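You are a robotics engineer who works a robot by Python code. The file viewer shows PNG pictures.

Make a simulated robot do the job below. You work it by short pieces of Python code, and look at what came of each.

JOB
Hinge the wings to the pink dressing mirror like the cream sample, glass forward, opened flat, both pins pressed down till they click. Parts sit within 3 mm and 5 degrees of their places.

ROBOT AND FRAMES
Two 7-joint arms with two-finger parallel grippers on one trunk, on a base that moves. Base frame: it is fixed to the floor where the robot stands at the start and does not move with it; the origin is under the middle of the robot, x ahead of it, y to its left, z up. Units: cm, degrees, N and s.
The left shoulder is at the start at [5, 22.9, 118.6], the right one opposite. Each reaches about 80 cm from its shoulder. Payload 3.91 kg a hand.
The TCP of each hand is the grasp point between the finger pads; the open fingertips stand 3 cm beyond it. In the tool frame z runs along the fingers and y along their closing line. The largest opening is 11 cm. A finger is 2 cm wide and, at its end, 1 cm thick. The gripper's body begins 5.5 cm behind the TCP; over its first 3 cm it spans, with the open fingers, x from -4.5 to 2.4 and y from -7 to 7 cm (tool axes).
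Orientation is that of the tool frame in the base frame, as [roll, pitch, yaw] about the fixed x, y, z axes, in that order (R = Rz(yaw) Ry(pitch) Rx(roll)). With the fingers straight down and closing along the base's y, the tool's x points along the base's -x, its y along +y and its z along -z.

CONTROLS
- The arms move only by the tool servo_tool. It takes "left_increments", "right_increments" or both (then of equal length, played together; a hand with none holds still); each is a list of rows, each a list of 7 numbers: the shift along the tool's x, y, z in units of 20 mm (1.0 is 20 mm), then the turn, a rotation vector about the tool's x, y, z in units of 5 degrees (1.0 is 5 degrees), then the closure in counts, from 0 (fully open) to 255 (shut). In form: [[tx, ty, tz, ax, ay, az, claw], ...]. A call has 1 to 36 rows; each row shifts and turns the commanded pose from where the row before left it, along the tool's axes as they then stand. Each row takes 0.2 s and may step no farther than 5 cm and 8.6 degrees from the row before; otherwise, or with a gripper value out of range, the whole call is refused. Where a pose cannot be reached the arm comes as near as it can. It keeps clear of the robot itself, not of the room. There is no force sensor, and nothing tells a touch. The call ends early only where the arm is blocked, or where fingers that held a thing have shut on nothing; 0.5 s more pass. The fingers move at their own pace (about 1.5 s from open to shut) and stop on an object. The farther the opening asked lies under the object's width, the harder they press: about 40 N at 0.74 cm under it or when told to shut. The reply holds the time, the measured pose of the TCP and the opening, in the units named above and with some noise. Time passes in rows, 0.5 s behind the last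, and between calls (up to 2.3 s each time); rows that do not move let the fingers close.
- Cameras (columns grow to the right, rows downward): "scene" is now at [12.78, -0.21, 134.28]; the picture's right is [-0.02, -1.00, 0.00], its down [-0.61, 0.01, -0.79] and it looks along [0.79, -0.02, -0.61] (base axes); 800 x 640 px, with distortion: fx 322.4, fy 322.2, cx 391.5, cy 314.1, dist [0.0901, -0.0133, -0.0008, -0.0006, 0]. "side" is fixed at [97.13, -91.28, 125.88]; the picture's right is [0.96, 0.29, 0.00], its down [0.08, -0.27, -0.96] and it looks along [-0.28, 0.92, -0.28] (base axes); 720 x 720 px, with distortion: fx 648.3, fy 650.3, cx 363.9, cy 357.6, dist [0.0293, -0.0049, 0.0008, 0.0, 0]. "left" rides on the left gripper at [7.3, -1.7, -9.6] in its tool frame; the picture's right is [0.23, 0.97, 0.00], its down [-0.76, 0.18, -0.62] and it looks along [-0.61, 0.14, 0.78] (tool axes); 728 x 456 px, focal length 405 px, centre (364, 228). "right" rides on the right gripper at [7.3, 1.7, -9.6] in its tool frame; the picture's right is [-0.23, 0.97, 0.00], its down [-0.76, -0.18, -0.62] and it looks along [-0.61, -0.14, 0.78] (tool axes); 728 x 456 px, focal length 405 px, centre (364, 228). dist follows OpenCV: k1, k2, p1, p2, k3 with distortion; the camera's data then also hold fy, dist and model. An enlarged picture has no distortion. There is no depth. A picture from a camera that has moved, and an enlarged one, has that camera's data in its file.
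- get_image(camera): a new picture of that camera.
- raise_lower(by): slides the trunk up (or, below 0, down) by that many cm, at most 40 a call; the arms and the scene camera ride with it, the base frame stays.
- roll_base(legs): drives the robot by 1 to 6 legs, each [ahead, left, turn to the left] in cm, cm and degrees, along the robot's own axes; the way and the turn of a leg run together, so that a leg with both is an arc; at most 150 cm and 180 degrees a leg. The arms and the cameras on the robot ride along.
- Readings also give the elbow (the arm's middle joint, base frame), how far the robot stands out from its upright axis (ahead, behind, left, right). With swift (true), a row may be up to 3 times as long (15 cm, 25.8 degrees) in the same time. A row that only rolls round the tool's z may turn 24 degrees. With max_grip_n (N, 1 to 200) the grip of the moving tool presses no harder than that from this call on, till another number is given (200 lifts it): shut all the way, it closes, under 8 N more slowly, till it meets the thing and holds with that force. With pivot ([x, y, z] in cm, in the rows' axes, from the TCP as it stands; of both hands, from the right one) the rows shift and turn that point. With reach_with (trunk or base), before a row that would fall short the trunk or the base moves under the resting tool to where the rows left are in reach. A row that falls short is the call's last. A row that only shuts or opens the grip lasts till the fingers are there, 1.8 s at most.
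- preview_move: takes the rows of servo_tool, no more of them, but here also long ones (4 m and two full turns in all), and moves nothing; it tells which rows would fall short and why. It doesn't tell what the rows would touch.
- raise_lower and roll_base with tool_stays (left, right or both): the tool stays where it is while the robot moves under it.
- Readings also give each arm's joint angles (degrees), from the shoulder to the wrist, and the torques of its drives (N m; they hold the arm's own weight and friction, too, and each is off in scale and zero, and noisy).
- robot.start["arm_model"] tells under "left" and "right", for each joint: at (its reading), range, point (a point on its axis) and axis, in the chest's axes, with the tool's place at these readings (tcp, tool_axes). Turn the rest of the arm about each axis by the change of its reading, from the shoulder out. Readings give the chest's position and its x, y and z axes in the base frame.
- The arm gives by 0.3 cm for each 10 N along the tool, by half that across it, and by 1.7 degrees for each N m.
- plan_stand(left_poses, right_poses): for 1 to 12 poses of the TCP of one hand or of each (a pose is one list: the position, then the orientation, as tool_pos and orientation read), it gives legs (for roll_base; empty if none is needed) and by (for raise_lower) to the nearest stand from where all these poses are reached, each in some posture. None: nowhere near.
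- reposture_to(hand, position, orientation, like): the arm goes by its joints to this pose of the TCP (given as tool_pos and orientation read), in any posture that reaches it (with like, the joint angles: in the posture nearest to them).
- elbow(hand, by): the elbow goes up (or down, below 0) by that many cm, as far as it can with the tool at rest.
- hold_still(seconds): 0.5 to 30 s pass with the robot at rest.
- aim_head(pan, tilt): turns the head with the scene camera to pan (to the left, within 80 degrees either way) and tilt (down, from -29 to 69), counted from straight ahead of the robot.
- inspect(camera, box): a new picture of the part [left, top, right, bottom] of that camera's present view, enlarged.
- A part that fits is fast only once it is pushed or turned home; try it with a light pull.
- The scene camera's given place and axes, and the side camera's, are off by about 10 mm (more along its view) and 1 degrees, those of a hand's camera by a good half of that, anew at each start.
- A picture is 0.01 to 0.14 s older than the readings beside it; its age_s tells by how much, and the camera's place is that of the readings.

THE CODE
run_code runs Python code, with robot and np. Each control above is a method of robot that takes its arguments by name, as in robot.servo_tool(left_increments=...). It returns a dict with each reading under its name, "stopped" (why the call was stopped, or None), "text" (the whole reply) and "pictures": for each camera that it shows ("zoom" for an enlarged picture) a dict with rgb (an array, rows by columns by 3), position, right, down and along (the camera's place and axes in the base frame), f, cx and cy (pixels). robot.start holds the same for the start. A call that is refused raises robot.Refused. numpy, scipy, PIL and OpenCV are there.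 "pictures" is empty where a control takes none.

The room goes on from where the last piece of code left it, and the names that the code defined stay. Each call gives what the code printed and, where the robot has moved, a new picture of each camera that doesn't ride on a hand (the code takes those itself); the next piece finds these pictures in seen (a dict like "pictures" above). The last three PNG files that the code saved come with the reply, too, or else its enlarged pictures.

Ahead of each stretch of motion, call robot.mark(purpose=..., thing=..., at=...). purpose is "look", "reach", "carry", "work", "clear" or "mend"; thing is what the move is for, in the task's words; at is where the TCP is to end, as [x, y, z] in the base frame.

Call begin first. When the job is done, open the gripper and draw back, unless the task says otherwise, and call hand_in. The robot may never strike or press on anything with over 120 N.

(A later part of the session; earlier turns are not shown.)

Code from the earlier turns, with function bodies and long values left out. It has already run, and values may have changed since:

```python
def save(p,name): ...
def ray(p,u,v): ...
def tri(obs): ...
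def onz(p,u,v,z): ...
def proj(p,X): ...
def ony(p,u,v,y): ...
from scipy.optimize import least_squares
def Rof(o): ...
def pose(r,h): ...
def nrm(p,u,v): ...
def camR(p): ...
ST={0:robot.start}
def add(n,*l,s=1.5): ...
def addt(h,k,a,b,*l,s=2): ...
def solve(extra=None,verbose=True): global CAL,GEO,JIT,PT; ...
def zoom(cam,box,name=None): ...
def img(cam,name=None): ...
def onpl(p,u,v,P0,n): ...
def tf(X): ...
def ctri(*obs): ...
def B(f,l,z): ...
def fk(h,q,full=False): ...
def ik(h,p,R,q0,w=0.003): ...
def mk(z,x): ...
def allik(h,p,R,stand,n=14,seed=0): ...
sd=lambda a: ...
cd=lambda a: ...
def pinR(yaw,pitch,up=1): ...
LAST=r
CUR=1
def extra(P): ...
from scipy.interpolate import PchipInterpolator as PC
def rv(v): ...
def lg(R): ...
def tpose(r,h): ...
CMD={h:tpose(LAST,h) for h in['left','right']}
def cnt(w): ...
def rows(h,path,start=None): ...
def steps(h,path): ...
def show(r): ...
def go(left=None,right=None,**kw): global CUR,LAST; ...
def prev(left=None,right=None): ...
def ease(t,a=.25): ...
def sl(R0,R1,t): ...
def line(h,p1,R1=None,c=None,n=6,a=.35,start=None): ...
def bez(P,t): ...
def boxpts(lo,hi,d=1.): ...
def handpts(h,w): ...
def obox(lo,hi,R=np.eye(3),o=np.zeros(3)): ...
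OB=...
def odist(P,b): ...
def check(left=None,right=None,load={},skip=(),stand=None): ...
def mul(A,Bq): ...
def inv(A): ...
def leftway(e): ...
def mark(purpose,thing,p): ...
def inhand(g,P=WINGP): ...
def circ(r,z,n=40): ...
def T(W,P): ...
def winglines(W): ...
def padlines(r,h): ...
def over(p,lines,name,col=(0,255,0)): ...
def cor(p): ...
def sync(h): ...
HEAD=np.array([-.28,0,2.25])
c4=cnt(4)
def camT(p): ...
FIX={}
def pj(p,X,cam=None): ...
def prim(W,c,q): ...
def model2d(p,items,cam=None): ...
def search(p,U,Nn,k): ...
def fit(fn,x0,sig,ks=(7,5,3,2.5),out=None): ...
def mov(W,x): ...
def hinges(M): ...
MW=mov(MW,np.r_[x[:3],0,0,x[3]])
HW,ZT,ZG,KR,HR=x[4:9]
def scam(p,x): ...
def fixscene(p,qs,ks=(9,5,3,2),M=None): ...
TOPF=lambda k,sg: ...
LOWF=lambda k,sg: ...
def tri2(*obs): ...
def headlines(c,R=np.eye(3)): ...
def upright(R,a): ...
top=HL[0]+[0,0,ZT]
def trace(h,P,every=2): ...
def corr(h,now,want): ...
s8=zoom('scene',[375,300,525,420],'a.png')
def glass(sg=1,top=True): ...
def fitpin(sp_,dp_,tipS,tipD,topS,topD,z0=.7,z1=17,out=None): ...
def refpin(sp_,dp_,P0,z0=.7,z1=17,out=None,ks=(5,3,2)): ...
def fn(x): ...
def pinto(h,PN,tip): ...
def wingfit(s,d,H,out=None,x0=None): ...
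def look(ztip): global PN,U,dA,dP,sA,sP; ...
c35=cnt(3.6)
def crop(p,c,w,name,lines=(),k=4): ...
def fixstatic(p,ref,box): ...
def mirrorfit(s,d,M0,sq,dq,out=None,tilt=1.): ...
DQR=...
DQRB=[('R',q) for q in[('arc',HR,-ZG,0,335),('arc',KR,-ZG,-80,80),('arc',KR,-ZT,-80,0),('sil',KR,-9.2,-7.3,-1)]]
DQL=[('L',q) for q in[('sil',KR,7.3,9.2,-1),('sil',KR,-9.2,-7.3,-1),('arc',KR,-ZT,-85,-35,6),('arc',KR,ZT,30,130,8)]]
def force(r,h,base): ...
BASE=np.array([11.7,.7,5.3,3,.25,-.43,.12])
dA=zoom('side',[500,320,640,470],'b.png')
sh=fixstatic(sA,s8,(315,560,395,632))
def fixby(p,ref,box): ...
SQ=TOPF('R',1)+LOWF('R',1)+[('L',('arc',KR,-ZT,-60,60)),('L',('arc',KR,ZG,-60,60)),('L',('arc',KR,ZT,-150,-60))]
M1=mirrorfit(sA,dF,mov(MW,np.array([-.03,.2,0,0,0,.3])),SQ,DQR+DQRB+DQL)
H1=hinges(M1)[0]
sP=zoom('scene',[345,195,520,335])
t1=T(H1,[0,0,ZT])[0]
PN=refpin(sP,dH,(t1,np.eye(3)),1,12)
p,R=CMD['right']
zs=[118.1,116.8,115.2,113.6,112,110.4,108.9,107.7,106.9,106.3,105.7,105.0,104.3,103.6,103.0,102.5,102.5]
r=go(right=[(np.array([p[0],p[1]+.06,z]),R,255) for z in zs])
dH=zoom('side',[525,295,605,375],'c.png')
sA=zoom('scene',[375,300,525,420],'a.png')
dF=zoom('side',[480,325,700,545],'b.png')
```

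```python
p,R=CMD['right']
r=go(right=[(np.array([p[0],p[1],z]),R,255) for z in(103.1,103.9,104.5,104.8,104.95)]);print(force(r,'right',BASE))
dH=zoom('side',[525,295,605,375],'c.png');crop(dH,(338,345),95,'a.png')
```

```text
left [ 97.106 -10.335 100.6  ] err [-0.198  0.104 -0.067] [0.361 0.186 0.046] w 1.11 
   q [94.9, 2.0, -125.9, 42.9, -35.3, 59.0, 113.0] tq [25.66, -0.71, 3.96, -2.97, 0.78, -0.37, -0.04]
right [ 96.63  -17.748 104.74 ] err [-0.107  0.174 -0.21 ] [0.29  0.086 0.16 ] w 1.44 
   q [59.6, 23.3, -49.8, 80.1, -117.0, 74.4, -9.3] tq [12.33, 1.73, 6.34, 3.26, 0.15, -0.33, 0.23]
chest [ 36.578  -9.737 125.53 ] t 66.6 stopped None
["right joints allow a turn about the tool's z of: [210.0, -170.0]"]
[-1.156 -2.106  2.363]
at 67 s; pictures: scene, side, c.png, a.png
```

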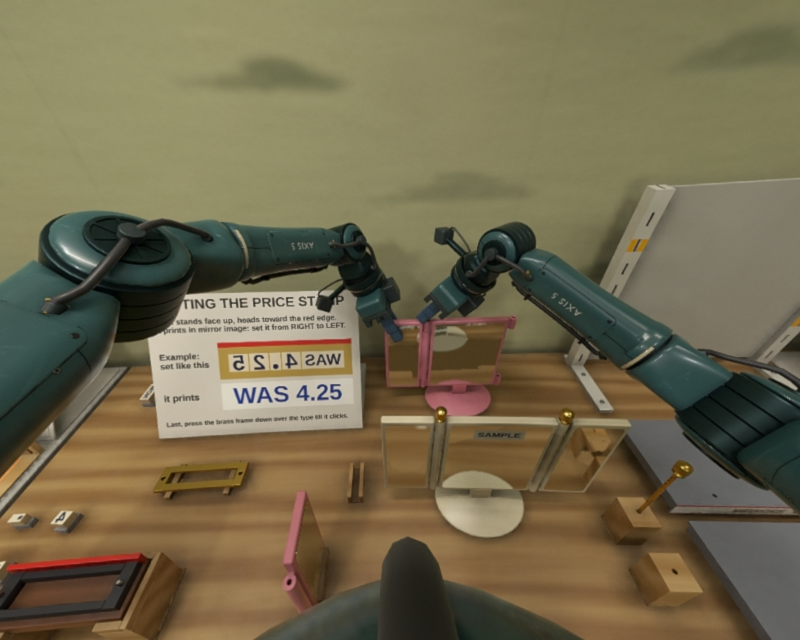

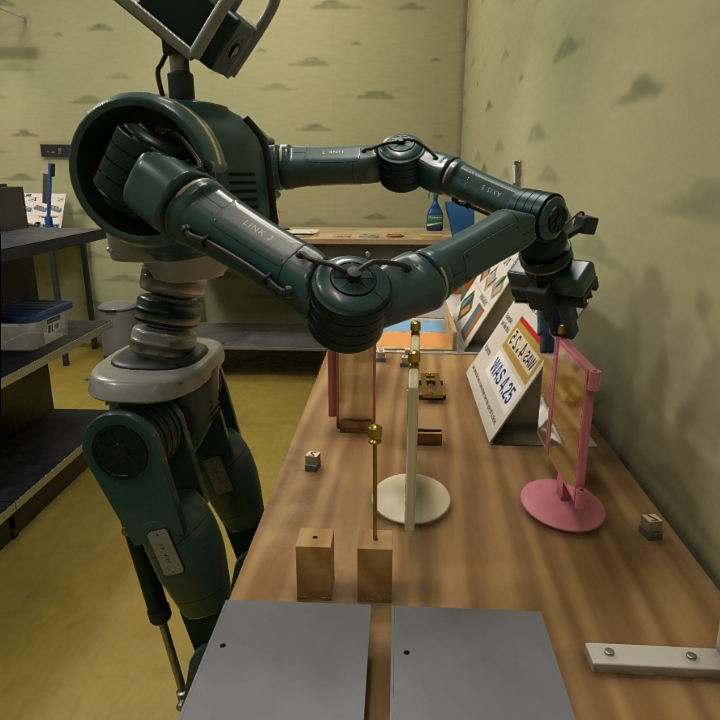

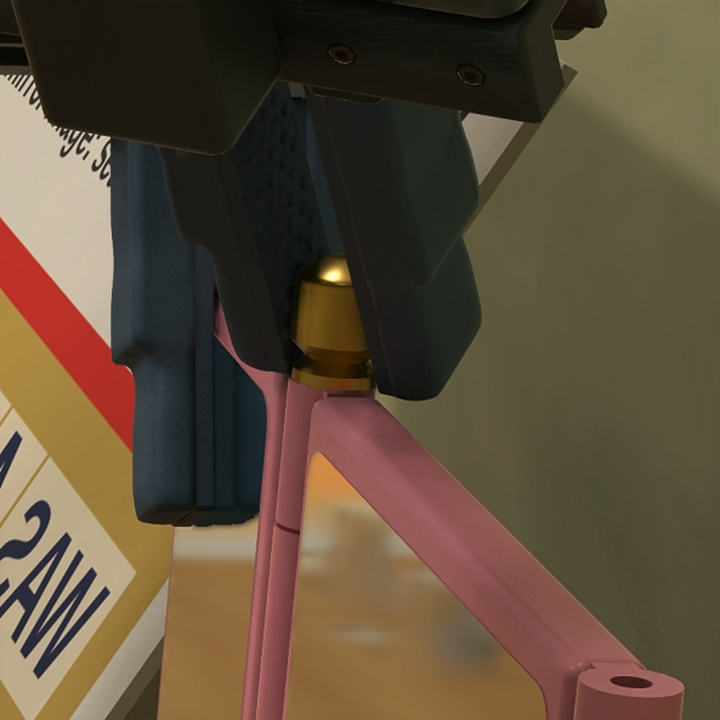

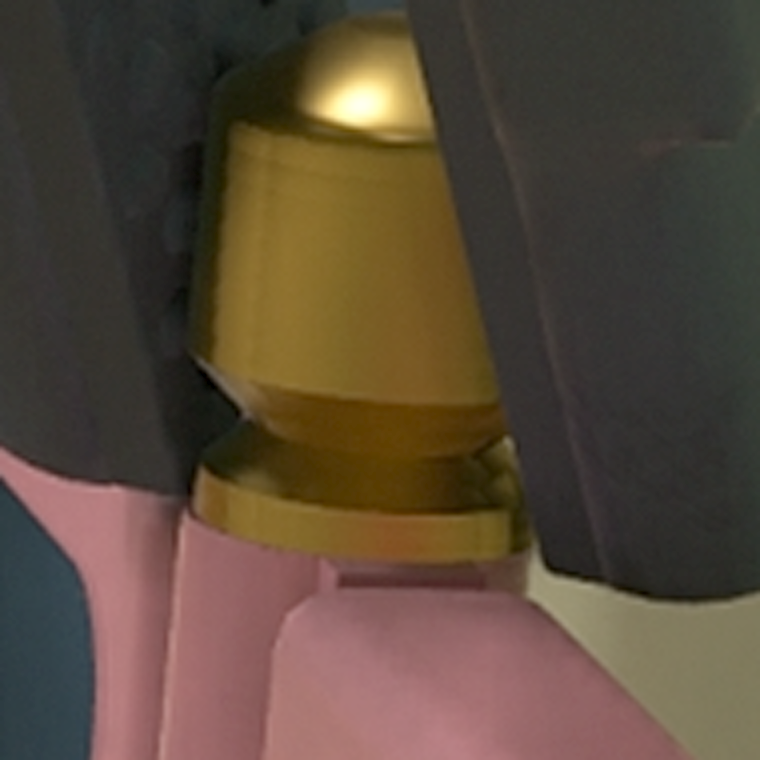

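```python
mark('clear','pin',CMD['right'][0]-5*CMD['right'][1][:,2])
p,R=CMD['right']
PR=[(p,R,c35)]+[(p-R[:,2]*d+[0,0,d*.2],R,c35) for d in(.4,1.4,2.6,3.4)];PR.append(PR[-1])
PL=[(*CMD['left'],255)]*5+[(*CMD['left'],c35)]
r=go(PL,PR)
dH=zoom('side',[525,295,605,375],'c.png');sA=zoom('scene',[375,300,525,420],'a.png');dA=zoom('side',[500,320,640,470],'b.png');dF=zoom('side',[480,325,675,520])
fixby(sA,s8,(315,560,395,632))
M1=mirrorfit(sA,dF,M1,SQ[:-1],DQR+DQRB+DQL[:-1]);H1=hinges(M1)[0];U=wingfit(sA,dA,H1)
```

```text
left [ 97.108 -10.367 100.64 ] err [-0.196  0.072 -0.027] [-0.237  0.288  0.004] w 3.56 
   q [94.8, 2.3, -125.7, 43.0, -35.1, 58.7, 112.8] tq [24.96, 0.37, 2.87, -2.27, 0.38, -0.08, 0.06]
right [ 95.345 -19.35  108.36 ] err [-0.187  0.083 -0.067] [0.29  0.086 0.16 ] w 3.53 
   q [61.5, 26.6, -48.0, 85.3, -114.4, 78.7, -6.9] tq [10.86, 2.42, 5.14, 2.66, 0.05, -0.45, -0.05]
chest [ 36.544  -9.748 125.55 ] t 68.8 stopped None
["left joints allow a turn about the tool's z of: [290.0, -60.0]", "right joints allow a turn about the tool's z of: [210.0, -170.0]"]
fit med 0.23 n 254 of 260 sd [0.011 0.035 0.017 0.047 0.036 0.042 0.014 0.03  0.036]
mirror [-0.006 -0.013 -0.002 -0.022 -0.003  0.065  0.011  0.003 -0.005]
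fit med 0.25 n 141 of 142 sd [0.007 0.01  0.017 0.119 0.057 0.107]
wing [-0.001  0.003 -0.086] [-0.242  0.075 -0.548] top [0.009 0.032] bot [-0.01  -0.027]
at 69 s; pictures: scene, side, c.png, a.png, b.png
```

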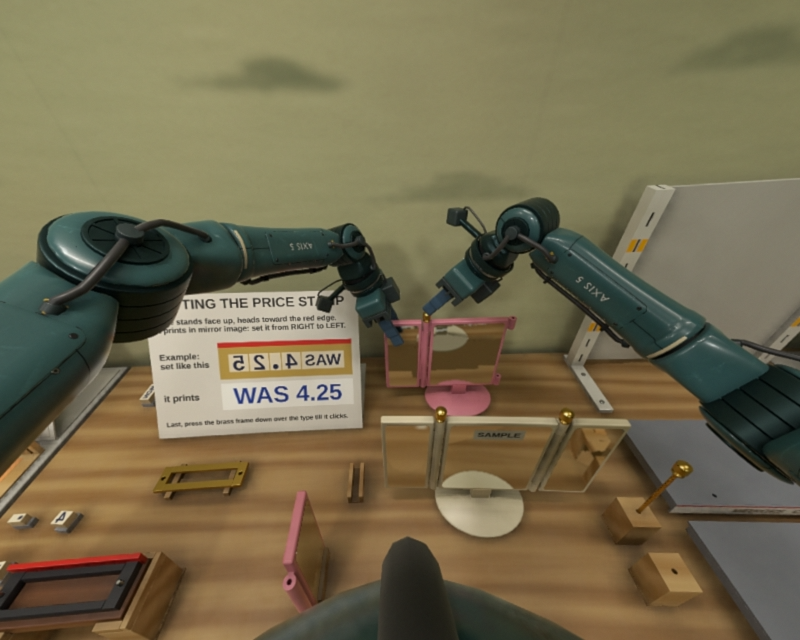

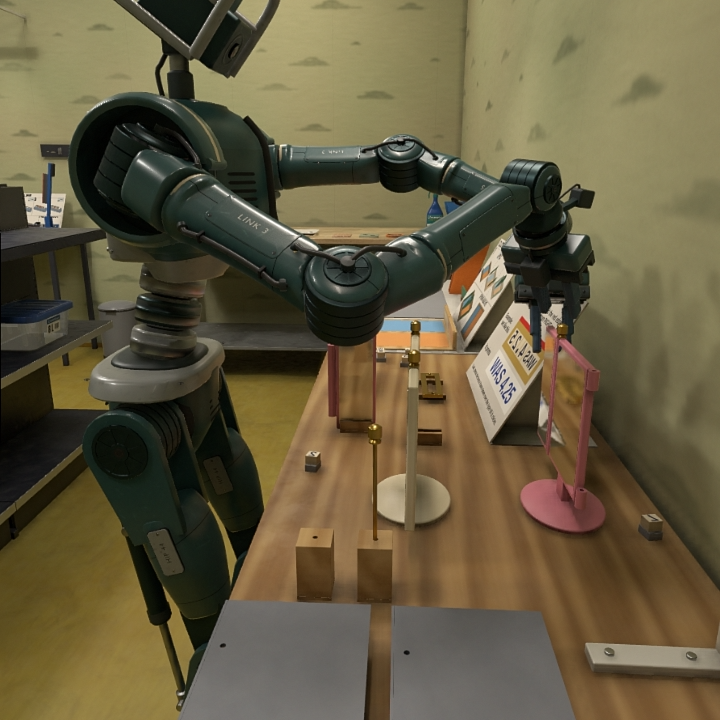

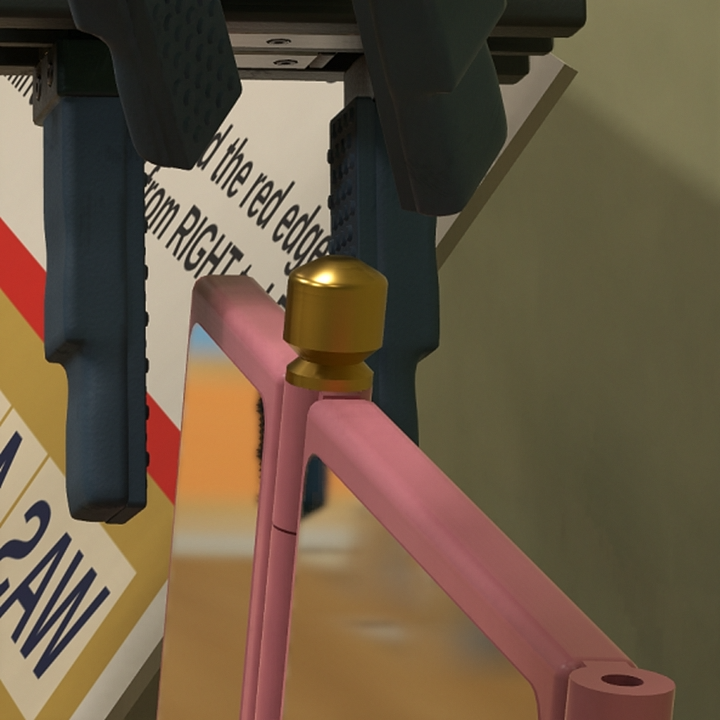

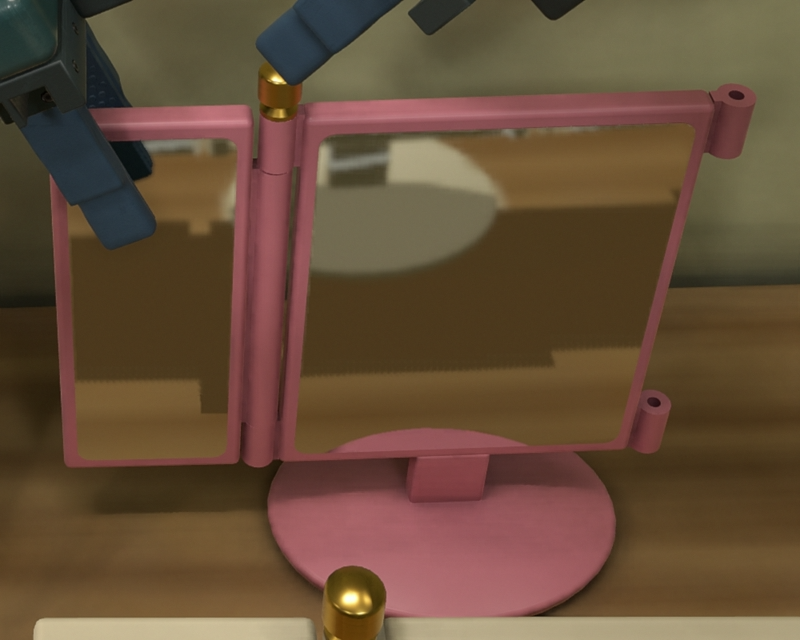

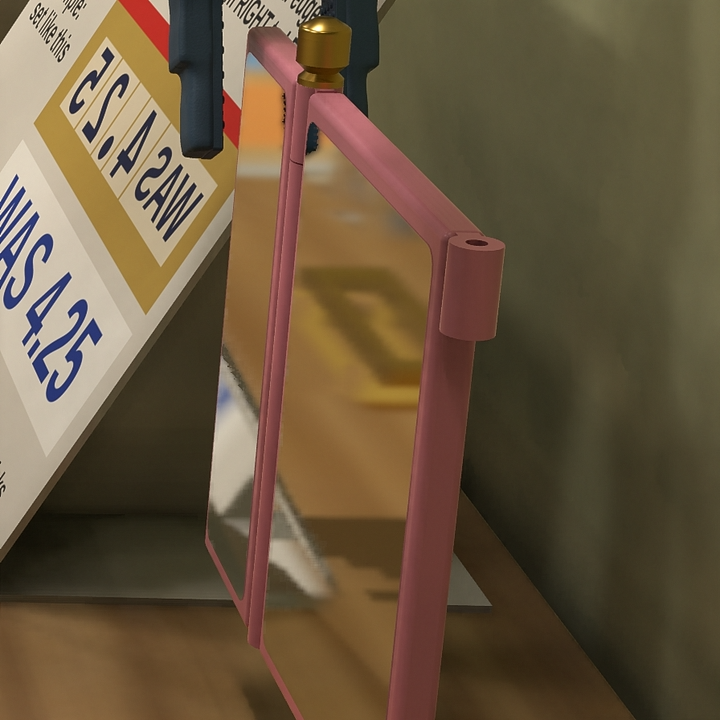

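```python
MW=M1
OB['mirror']=obox([96.3,-34.5,82],[97.7,-8.4,101.9]);OB['pinL']=obox([96.2,-17.7,101],[97.8,-16.1,104.2])
sync('left');sync('right')
WA=(np.array([60.3,2.35,87.94]),rv([0,0,-.6]))
gRA=(np.array([6.7,0,8.3]),mk([-cd(66),0,-sd(66)],[1,0,0]));pickA=mul(WA,gRA);preA=pickA[0]-6.3*pickA[1][:,2]
N=22;t=np.arange(1,N+1)/N
q0,Q0=CMD['left'];RpL=pinR(-50,55);waitL=np.array([80,22,117.])
PL=[(bez([q0,q0-14*Q0[:,2],[94,3,119],waitL],e),sl(Q0,RpL,ease((x-.2)/.8,.08)),c4) for x,e in zip(t,ease(t,.2))]
p0,R0=CMD['right']
PR=[(bez([p0,[86,-22,118],[72,-4,119],preA-8*pickA[1][:,2],preA],e),sl(R0,pickA[1],ease((x-.1)/.8,.15)),c35) for x,e in zip(t,ease(t,.25))]
check(PL,PR);prev(PL,PR);trace('right',PR+[(*pickA,0)],4)
```

```text
{('left', 'mirror'): (1.2, 0), ('left', 'sign'): (2.6, 0), ('left', 'pinL'): (4.5, 0), ('right', 'wingA'): (1.8, 21), ('right', 'mirror'): (3.6, 0), ('right', 'pinL'): (2.4, 0), ('rightarm', 'SL'): (5.2, 21), ('left', 'rightall'): (4.0, 0), ('leftall', 'right'): (4.0, 0), ('rightarm', 'leftall'): (4.7, 15)}
{'left': array([ 132.,   84., -121.,  115.,  -70.,   65.,  -21.]), 'right': array([  61.,  -11.,  -67.,   76., -101.,  112.,   84.])}
left steps (np.float64(3.3), np.float64(8.93))
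right steps (np.float64(3.05), np.float64(5.06))
every row is in reach
0 [ 95. -19. 109.] [  62.   27.  -48.   86. -114.   79.   -7.] [ 31. -35. -12.] 0.0
4 [ 90. -19. 113.] [  65.   28.  -48.   97. -113.   91.    9.] [ 31. -36. -11.] 0.0
8 [ 81. -12. 115.] [  71.   16.  -52.  103. -108.  110.   43.] [ 34. -30.  -9.] 0.0
12 [ 74.  -4. 113.] [  72.   -0.  -60.   94. -103.  115.   69.] [ 35. -21.  -9.] 0.0
16 [ 71.   1. 106.] [  66.  -10.  -65.   80. -101.  114.   81.] [ 33. -16. -12.] 0.0
20 [ 70.   2. 102.] [  61.  -11.  -67.   76. -101.  112.   84.] [ 32. -15. -14.] 0.0
22 [67.  2. 96.] [  55.   -9.  -72.   78. -106.  106.   83.] [ 30. -16. -17.] 0.0
at 69 s; pictures: scene, side
```

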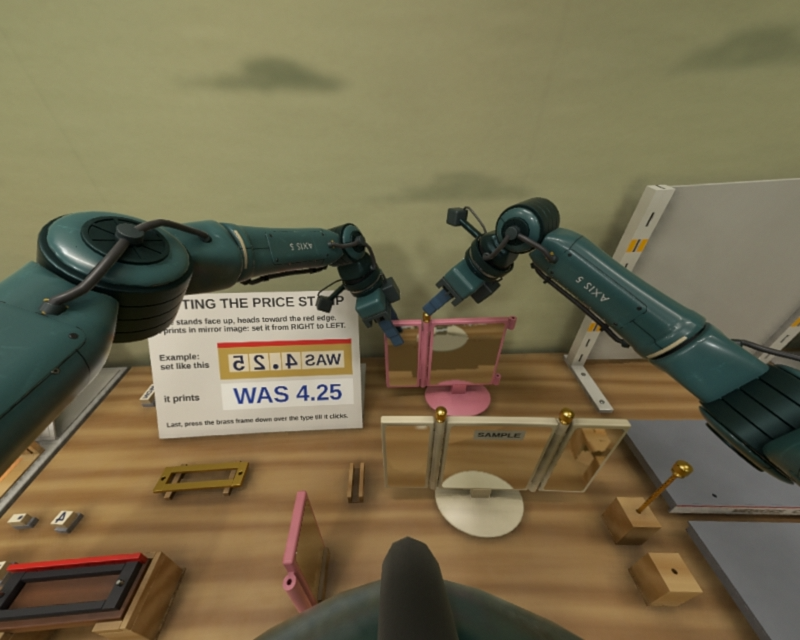

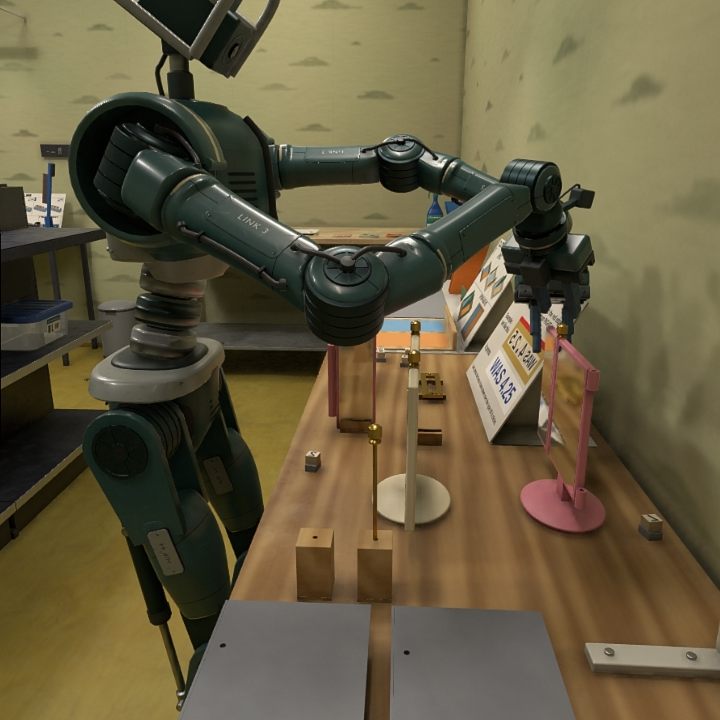

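```python
gRA=(np.array([6.8,0,8.4]),mk([-cd(70),0,-sd(70)],[1,0,0]));pickA=mul(WA,gRA);preA=pickA[0]-6*pickA[1][:,2]
N=24;t=np.arange(1,N+1)/N
PL=[(bez([q0,q0-14*Q0[:,2],[94,5,119],waitL],e),sl(Q0,RpL,ease((x-.2)/.8,.08)),c4) for x,e in zip(t,ease(t,.2))]
PR=[(bez([p0,[86,-22,116],[72,-4,116],preA-7*pickA[1][:,2],preA],e),sl(R0,pickA[1],ease((x-.1)/.85,.15)),c35) for x,e in zip(t,ease(t,.25))]
check(PL,PR);print(steps('left',PL))
mark('reach','wing',pickA[0])
r=go(PL,PR)
hA=img('right','a.png');rA=zoom('right',[250,110,530,330],'b.png');dB=zoom('side',[300,230,500,430],'c.png')
over(rA,winglines(WA)+padlines(LAST,'right'),'b.png')
```

```text
{('left', 'mirror'): (1.2, 0), ('left', 'sign'): (2.6, 0), ('left', 'pinL'): (4.5, 0), ('right', 'wingA'): (1.7, 23), ('right', 'mirror'): (3.5, 0), ('right', 'pinL'): (2.3, 0), ('rightarm', 'sample'): (5.8, 23), ('rightarm', 'SL'): (5.0, 22), ('left', 'rightall'): (4.0, 0), ('leftall', 'right'): (4.0, 0)}
{'left': array([ 132.,   84., -121.,  115.,  -70.,   65.,  -21.]), 'right': array([  58.,  -11.,  -65.,   80., -108.,  114.,   85.])}
left steps (np.float64(2.84), np.float64(8.19))
right steps (np.float64(2.8), np.float64(4.21))
(np.float64(2.84), np.float64(8.19))
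left [ 79.858  21.997 116.9  ] err [-0.142 -0.003 -0.1  ] [ 0.316 -0.376  0.444] w 4.05 
   q [130.3, 84.5, -119.0, 115.4, -70.8, 65.2, -20.2] tq [10.15, -7.58, 4.92, -0.69, 0.2, -0.55, 0.03]
right [ 69.131   2.141 101.95 ] err [-0.021 -0.116 -0.028] [-0.001 -0.1   -0.3  ] w 3.53 
   q [73.6, -6.7, -82.4, 80.4, -87.8, 97.7, 87.6] tq [9.61, -1.0, 6.03, 1.2, 0.24, 0.23, 0.02]
chest [ 36.554  -9.751 125.56 ] t 74.5 stopped None
["left joints allow a turn about the tool's z of: [150.0, -190.0]", "right joints allow a turn about the tool's z of: [80.0, -260.0]"]
at 75 s; pictures: scene, side, a.png, c.png, b.png
```

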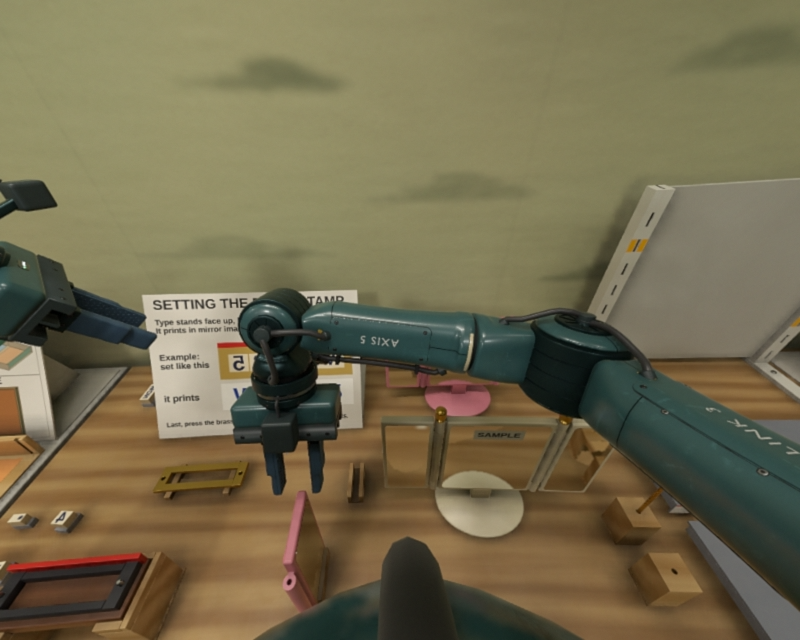

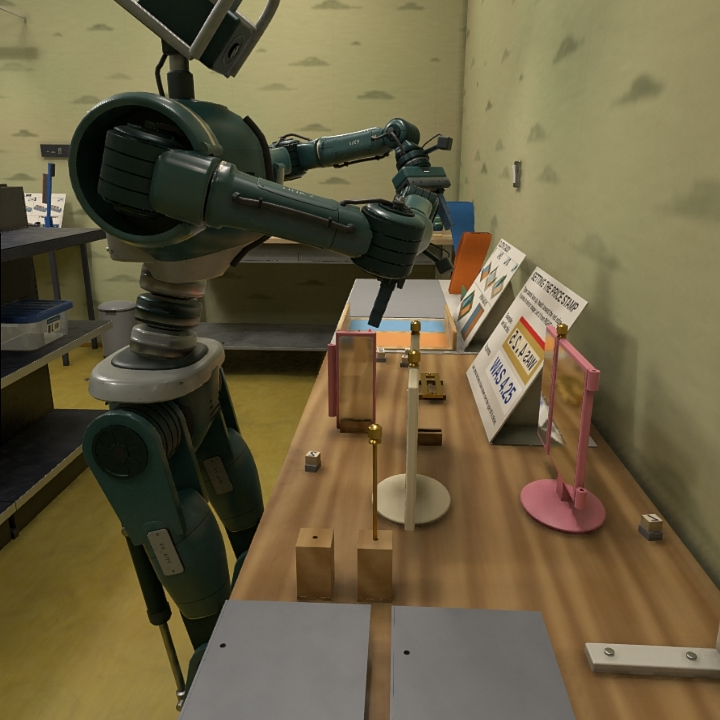

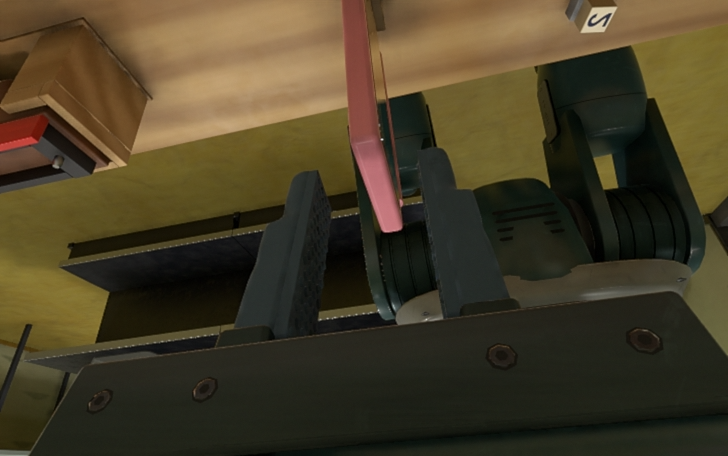

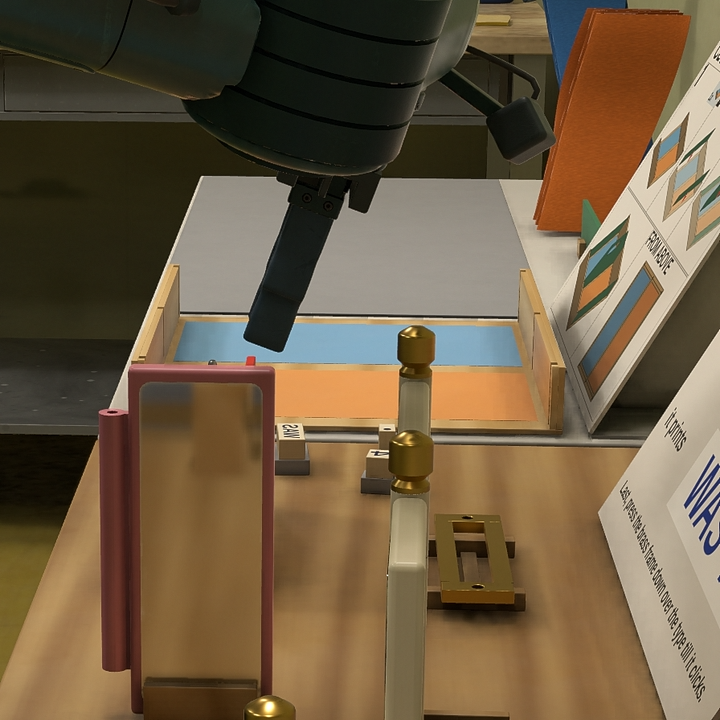

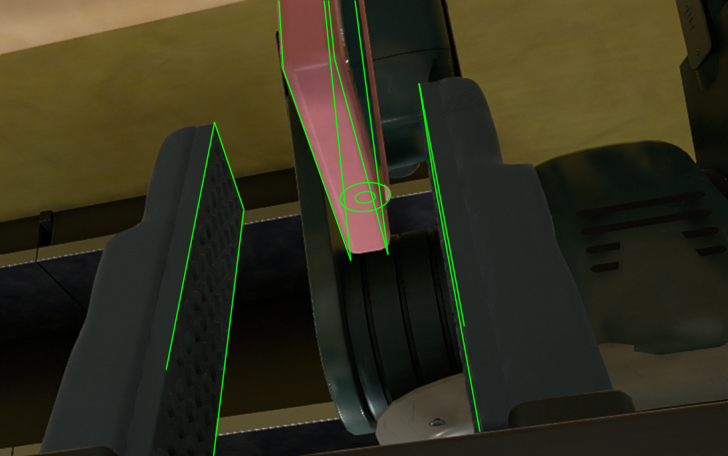

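```python
sync('right');WA=(np.array([60.3,2.33,87.94]),rv([0,0,-.9]));pickA=mul(WA,gRA)
PR=line('right',*pickA,n=6);PR.append((*PR[-1][:2],255))
r=go(right=PR)
hA=img('right','a.png');dB=zoom('side',[290,290,450,450]);over(dB,winglines(WA)+padlines(LAST,'right'),'b.png')
# carry: out of the holder, round the sample's left end into the lane behind it
p0,R0=CMD['right'];Rlane=rv([0,0,-89.1])@R0
N=22;t=np.arange(1,N+1)/N
sp=PC([0,.06,.22,.42,.62,.82,.95,1],[p0,p0+[0,0,.8],p0+[0,0,4.4],[76,1.2,101.3],[84.5,-1.5,101.3],[85.8,-7,101.3],[85.8,-10.2,101.3],[85.8,-10.6,101.3]])
PR=[(sp(x),sl(R0,Rlane,ease((x-.22)/.65,.25)),255) for x in t]
check(None,PR,load={'right':inhand(gRA)},skip=['wingA','holdA']);prev(None,PR);trace('right',PR,4)
```

```text
left [ 79.867  21.994 116.89 ] err [-0.133 -0.006 -0.11 ] [ 0.317 -0.376  0.544] w 4.05 
   q [130.3, 84.5, -119.0, 115.4, -70.8, 65.2, -20.2] tq [10.06, -7.38, 4.71, -0.53, 0.24, -0.57, -0.06]
right [67.067  2.182 96.26 ] err [-0.032 -0.041 -0.08 ] [0.004 0.3   0.1  ] w 1.12 
   q [68.1, -6.2, -87.5, 81.3, -91.9, 92.4, 87.6] tq [8.69, -1.11, 5.61, 2.36, 0.27, 0.25, 0.05]
chest [ 36.554  -9.751 125.56 ] t 76.8 stopped None
["right joints allow a turn about the tool's z of: [80.0, -260.0]"]
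{('right', 'sample'): (4.7, 8), ('right', 'SL'): (4.5, 21), ('right', 'mirror'): (5.9, 15), ('right', 'pinL'): (5.1, 21), ('rightload', 'table'): (0.9, 0), ('rightload', 'holdB'): (3.0, 10), ('rightload', 'sign'): (5.6, 18), ('rightarm', 'SL'): (5.8, 0)}
{'left': array([ 130.,   84., -119.,  115.,  -70.,   65.,  -21.]), 'right': array([ 71.,  21., -75.,  85., -99.,  79., 150.])}
right steps (np.float64(2.67), np.float64(8.31))
every row is in reach
0 [67.  2. 97.] [ 69.  -6. -87.  82. -92.  93.  88.] [ 34. -18. -11.] 0.0
4 [ 67.   2. 101.] [ 72.  -6. -84.  84. -89.  96.  91.] [ 34. -18.  -9.] 0.0
8 [ 75.   1. 101.] [ 74.  -4. -80.  72. -89.  93.  95.] [ 35. -19.  -8.] 0.0
12 [ 84.  -1. 101.] [ 74.   0. -77.  64. -92.  86. 114.] [ 35. -21.  -8.] 0.0
16 [ 86.  -6. 101.] [ 72.  12. -76.  78. -98.  79. 146.] [ 34. -27.  -9.] 0.0
20 [ 86. -10. 101.] [ 71.  20. -75.  85. -99.  79. 150.] [ 33. -32.  -9.] 0.0
21 [ 86. -11. 101.] [ 71.  21. -75.  85. -99.  79. 150.] [ 33. -32.  -9.] 0.0
at 77 s; pictures: scene, side, a.png, b.png
```

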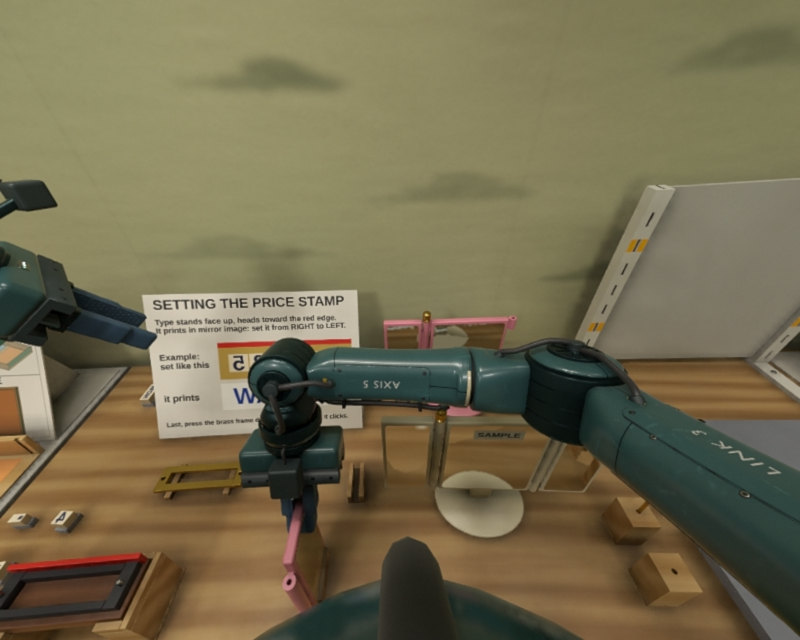

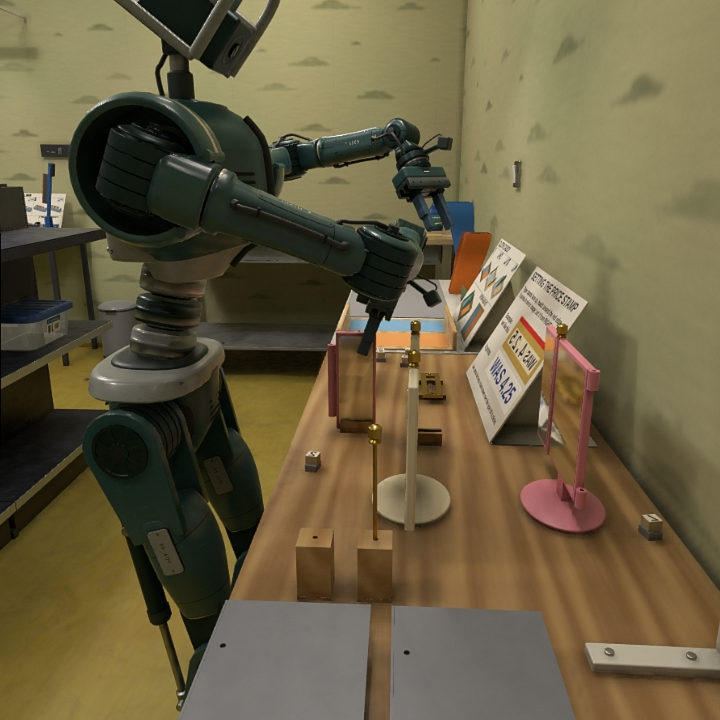

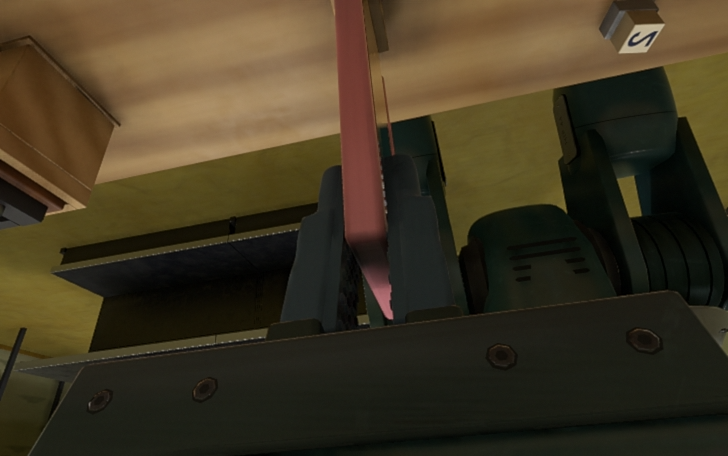

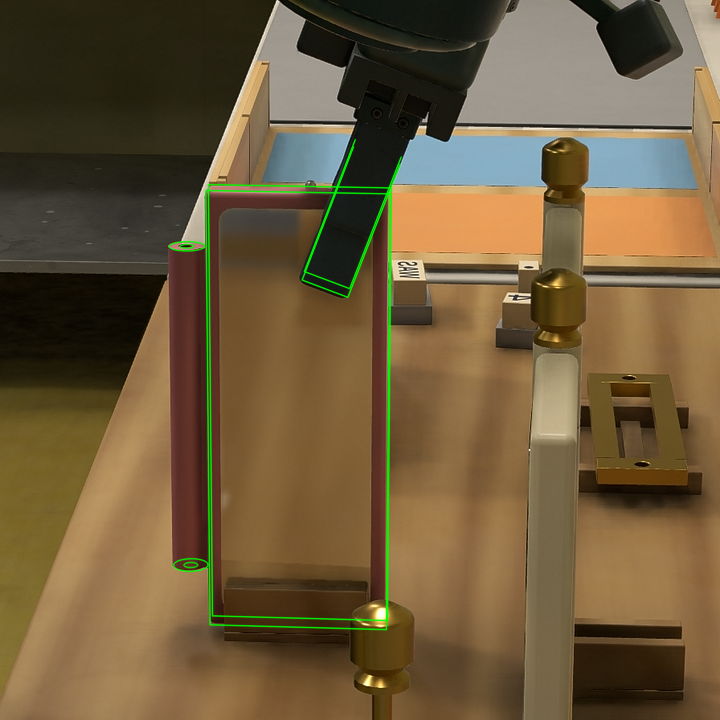

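```python
gRA=(np.array([6.77,0,8.32]),gRA[1])
sp=PC([0,.06,.22,.42,.62,.82,.95,1],[p0,p0+[0,0,.8],p0+[0,0,4.5],[76,1.2,101.8],[84.5,-1.5,101.8],[85.8,-7,101.8],[85.8,-10.2,101.8],[85.8,-10.6,101.8]])
PR=[(sp(x),sl(R0,Rlane,ease((x-.22)/.65,.25)),255) for x in t]
mark('carry','wing',[85.5,-42,101.8])
r=go(right=PR);del OB['wingA']
```

```text
left [ 79.877  21.992 116.85 ] err [-0.123 -0.008 -0.15 ] [ 0.317 -0.376  0.544] w 4.05 
   q [130.3, 84.5, -119.0, 115.3, -70.7, 65.3, -20.2] tq [10.44, -7.76, 5.34, -0.24, 0.23, -0.63, 0.07]
right [ 85.958 -10.466 101.79 ] err [ 0.158  0.134 -0.01 ] [-0.201  0.187  0.468] w 1.11 
   q [72.0, 20.3, -74.8, 84.6, -97.7, 79.9, 149.8] tq [11.13, 0.29, 6.09, 1.69, 0.18, -0.14, -0.02]
chest [ 36.561  -9.763 125.48 ] t 81.5 stopped None
["right joints allow a turn about the tool's z of: [20.0, -320.0]"]
at 82 s; pictures: scene, side
```

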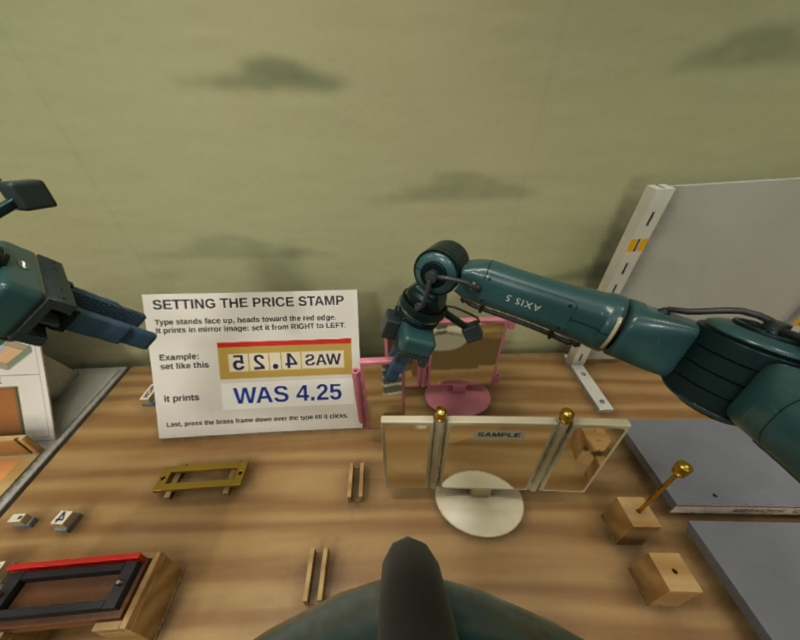

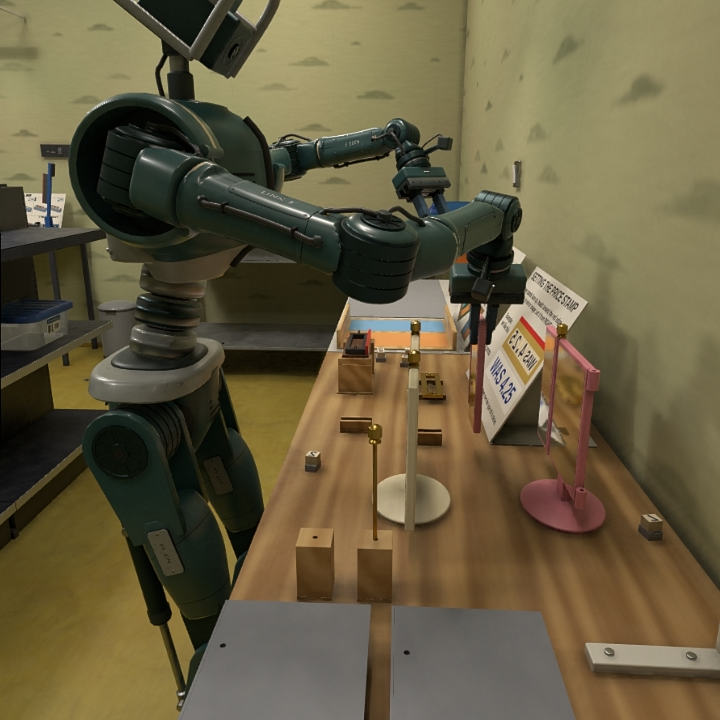

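```python
r=robot.roll_base(legs=[[-0.1,-31,0]]);LAST=r;CUR+=1;ST[CUR]=r;sync('left');sync('right');show(r);print(r['robot x, y, heading'])
sR=zoom('scene',[240,295,400,423],'a.png');sRp=zoom('scene',[380,430,500,550],'b.png');img('left','c.png');
```

```text
left [ 79.553  -9.277 116.89 ] err [0. 0. 0.] [0. 0. 0.] w 4.05 
   q [130.3, 84.5, -119.0, 115.3, -70.8, 65.3, -20.2] tq [10.52, -7.37, 5.12, -0.55, 0.16, -0.56, 0.0]
right [ 85.555 -41.725 101.84 ] err [0. 0. 0.] [0. 0. 0.] w 1.11 
   q [72.1, 20.2, -74.8, 84.6, -97.6, 79.9, 149.7] tq [11.49, 0.63, 6.01, 2.02, 0.14, -0.32, -0.05]
chest [ 36.214 -40.923 125.33 ] t 84.6 stopped None
[45.28, -30.28, 13.6]
at 85 s; pictures: scene, side, a.png, b.png, c.png
```

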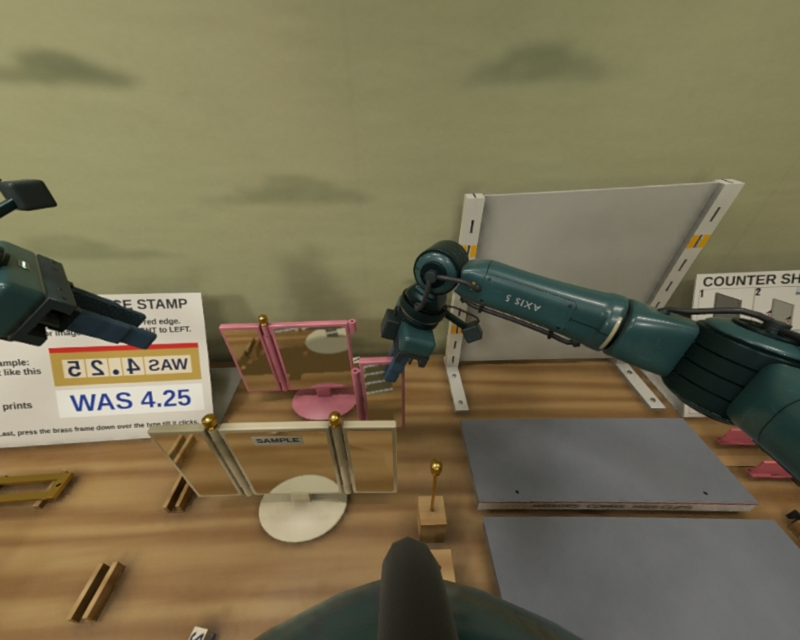

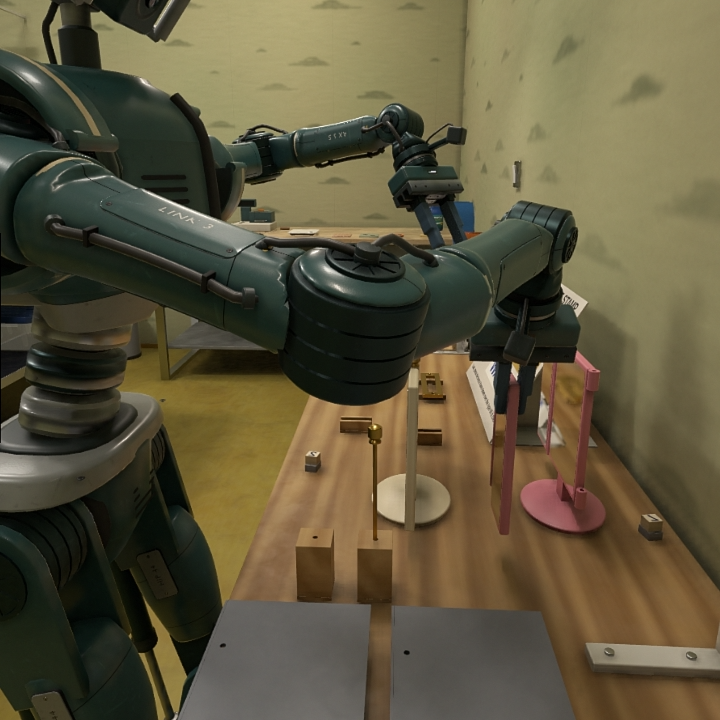

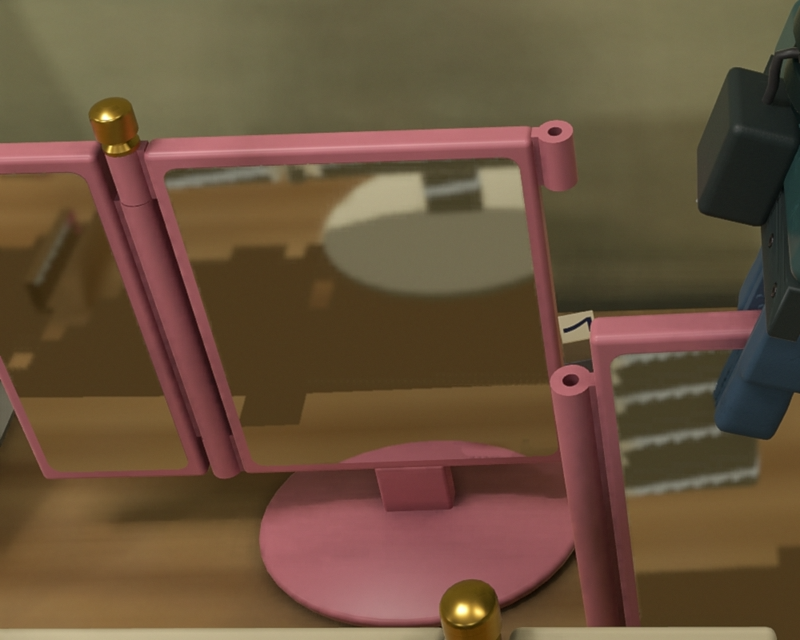

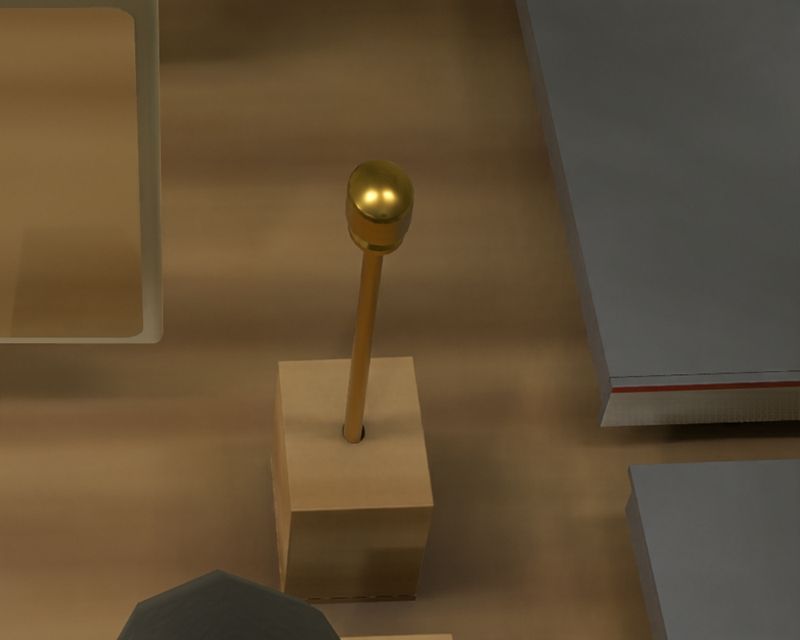

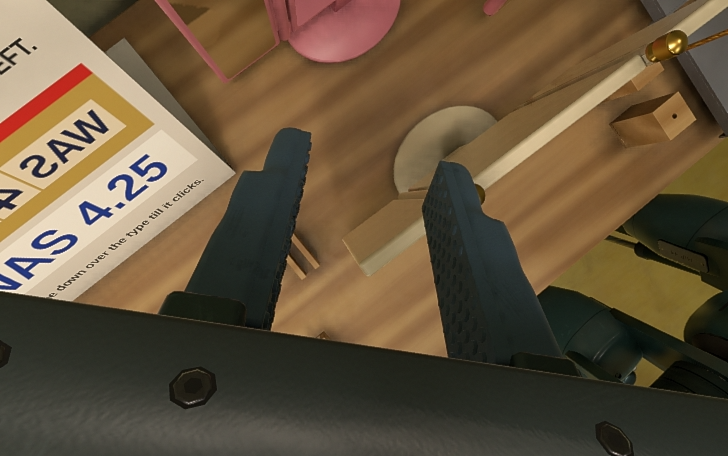

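```python
P2=tf(PT['p2']);P2[2]=98.27
print('pin2 by scene',tf(onz(cor(sRp),380,203,98.33)),P2)
RpL=pinR(-55,55);grab2=(P2-RpL@HEAD,RpL);pre2=grab2[0]-2*RpL[:,2]+[0,0,2]
N=15;t=np.arange(1,N+1)/N;q0,Q0=CMD['left']
PL=[(bez([q0,[70,-25,116],[67,-42,113],pre2],e),sl(Q0,RpL,e),c4) for e in ease(t,.3)]
HRt=hinges(MW)[1];topR=T(HRt,[0,0,ZT])[0];hov=topR+[0,0,21.0]-RpL@HEAD
p0=grab2[0]
sp=PC([0,.06,.24,.44,.58,.74,.9,1],[p0,p0+[0,0,1],p0+[0,0,9],[68.5,-41,121],[72,-33,127.5],[83,-27.5,128.5],[94,-31,126.5],hov])
PL2=[(sp(x),RpL,255) for x in np.arange(1,27)/26]
check(PL+[(*grab2,c4)],None,load={'right':inhand(gRA)},skip=['pin2'])
PINP=np.array([HEAD-RpL.T@[0,0,1]*s for s in np.linspace(0,19.9,30)])
check(PL+[(*grab2,c4)]+PL2,None,load={'right':inhand(gRA)},skip=['pin2'])
check(PL2,None,load={'right':inhand(gRA),'left':PINP},skip=['pin2','blocks','table'])
prev(PL+[(*grab2,c4)]+PL2[1::2]);trace('left',PL+PL2,4)
```

```text
pin2 by scene [ 69.88  -46.632  98.33 ] [ 69.858 -46.456  98.27 ]
{('left', 'sample'): (2.2, 15), ('left', 'SR'): (4.2, 15), ('left', 'rightall'): (5.6, 15), ('leftall', 'right'): (5.6, 15)}
{'left': array([  96.,   18., -116.,  129., -138.,   53.,   76.]), 'right': array([ 72.,  20., -75.,  85., -98.,  80., 150.])}
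left steps (np.float64(4.75), np.float64(0.51))
{('left', 'sample'): (2.2, 15), ('left', 'SR'): (4.2, 15), ('left', 'rightall'): (5.6, 15), ('leftall', 'right'): (5.6, 15), ('rightarm', 'leftall'): (5.8, 20)}
{'left': array([109.,  30., -93.,  74., -70.,  67., -11.]), 'right': array([ 72.,  20., -75.,  85., -98.,  80., 150.])}
left steps (np.float64(4.75), np.float64(0.51))
{('left', 'sample'): (3.2, 0), ('left', 'SR'): (4.4, 0), ('leftload', 'sample'): (3.5, 13), ('leftload', 'SR'): (1.8, 14), ('leftload', 'mirror'): (1.0, 25), ('left', 'rightall'): (5.8, 0), ('leftall', 'right'): (5.8, 0), ('rightarm', 'leftall'): (5.8, 4)}
{'left': array([ 97.,  29., -72.,  74., -85.,  77.,  -8.]), 'right': array([ 72.,  20., -75.,  85., -98.,  80., 150.])}
left steps (np.float64(41.02), np.float64(5.31))
every row is in reach
0 [ 79. -10. 117.] [ 131.   85. -119.  116.  -71.   65.  -19.] [ 9. 54.  2.] 0.0
4 [ 73. -22. 116.] [ 130.   76. -119.  137.  -82.   56.   10.] [13. 53.  5.] 0.0
8 [ 69. -37. 112.] [ 118.   40. -112.  143. -112.   50.   61.] [27. 41. 11.] 0.0
12 [ 68. -44. 105.] [ 104.   22. -113.  134. -129.   54.   75.] [34. 33.  6.] 0.0
16 [ 69. -46. 102.] [  99.   19. -115.  130. -135.   53.   76.] [35. 31.  4.] 0.0
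20 [ 69. -46. 109.] [ 109.   21. -108.  132. -119.   53.   70.] [33. 32.  9.] 0.0
24 [ 69. -43. 118.] [120.  30. -98. 134. -96.  55.  58.] [29. 37. 14.] 0.0
28 [ 71. -35. 126.] [125.  47. -89. 130. -73.  65.  33.] [23. 44. 13.] 0.0
32 [ 79. -28. 128.] [120.  54. -90. 114. -68.  70.   9.] [22. 47. 10.] 0.0
36 [ 91. -30. 127.] [113.  40. -92.  87. -69.  69.  -6.] [28. 41. 10.] 0.0
40 [ 96. -33. 125.] [109.  30. -93.  74. -70.  67. -11.] [31. 37.  9.] 0.0
at 85 s; pictures: scene, side
```

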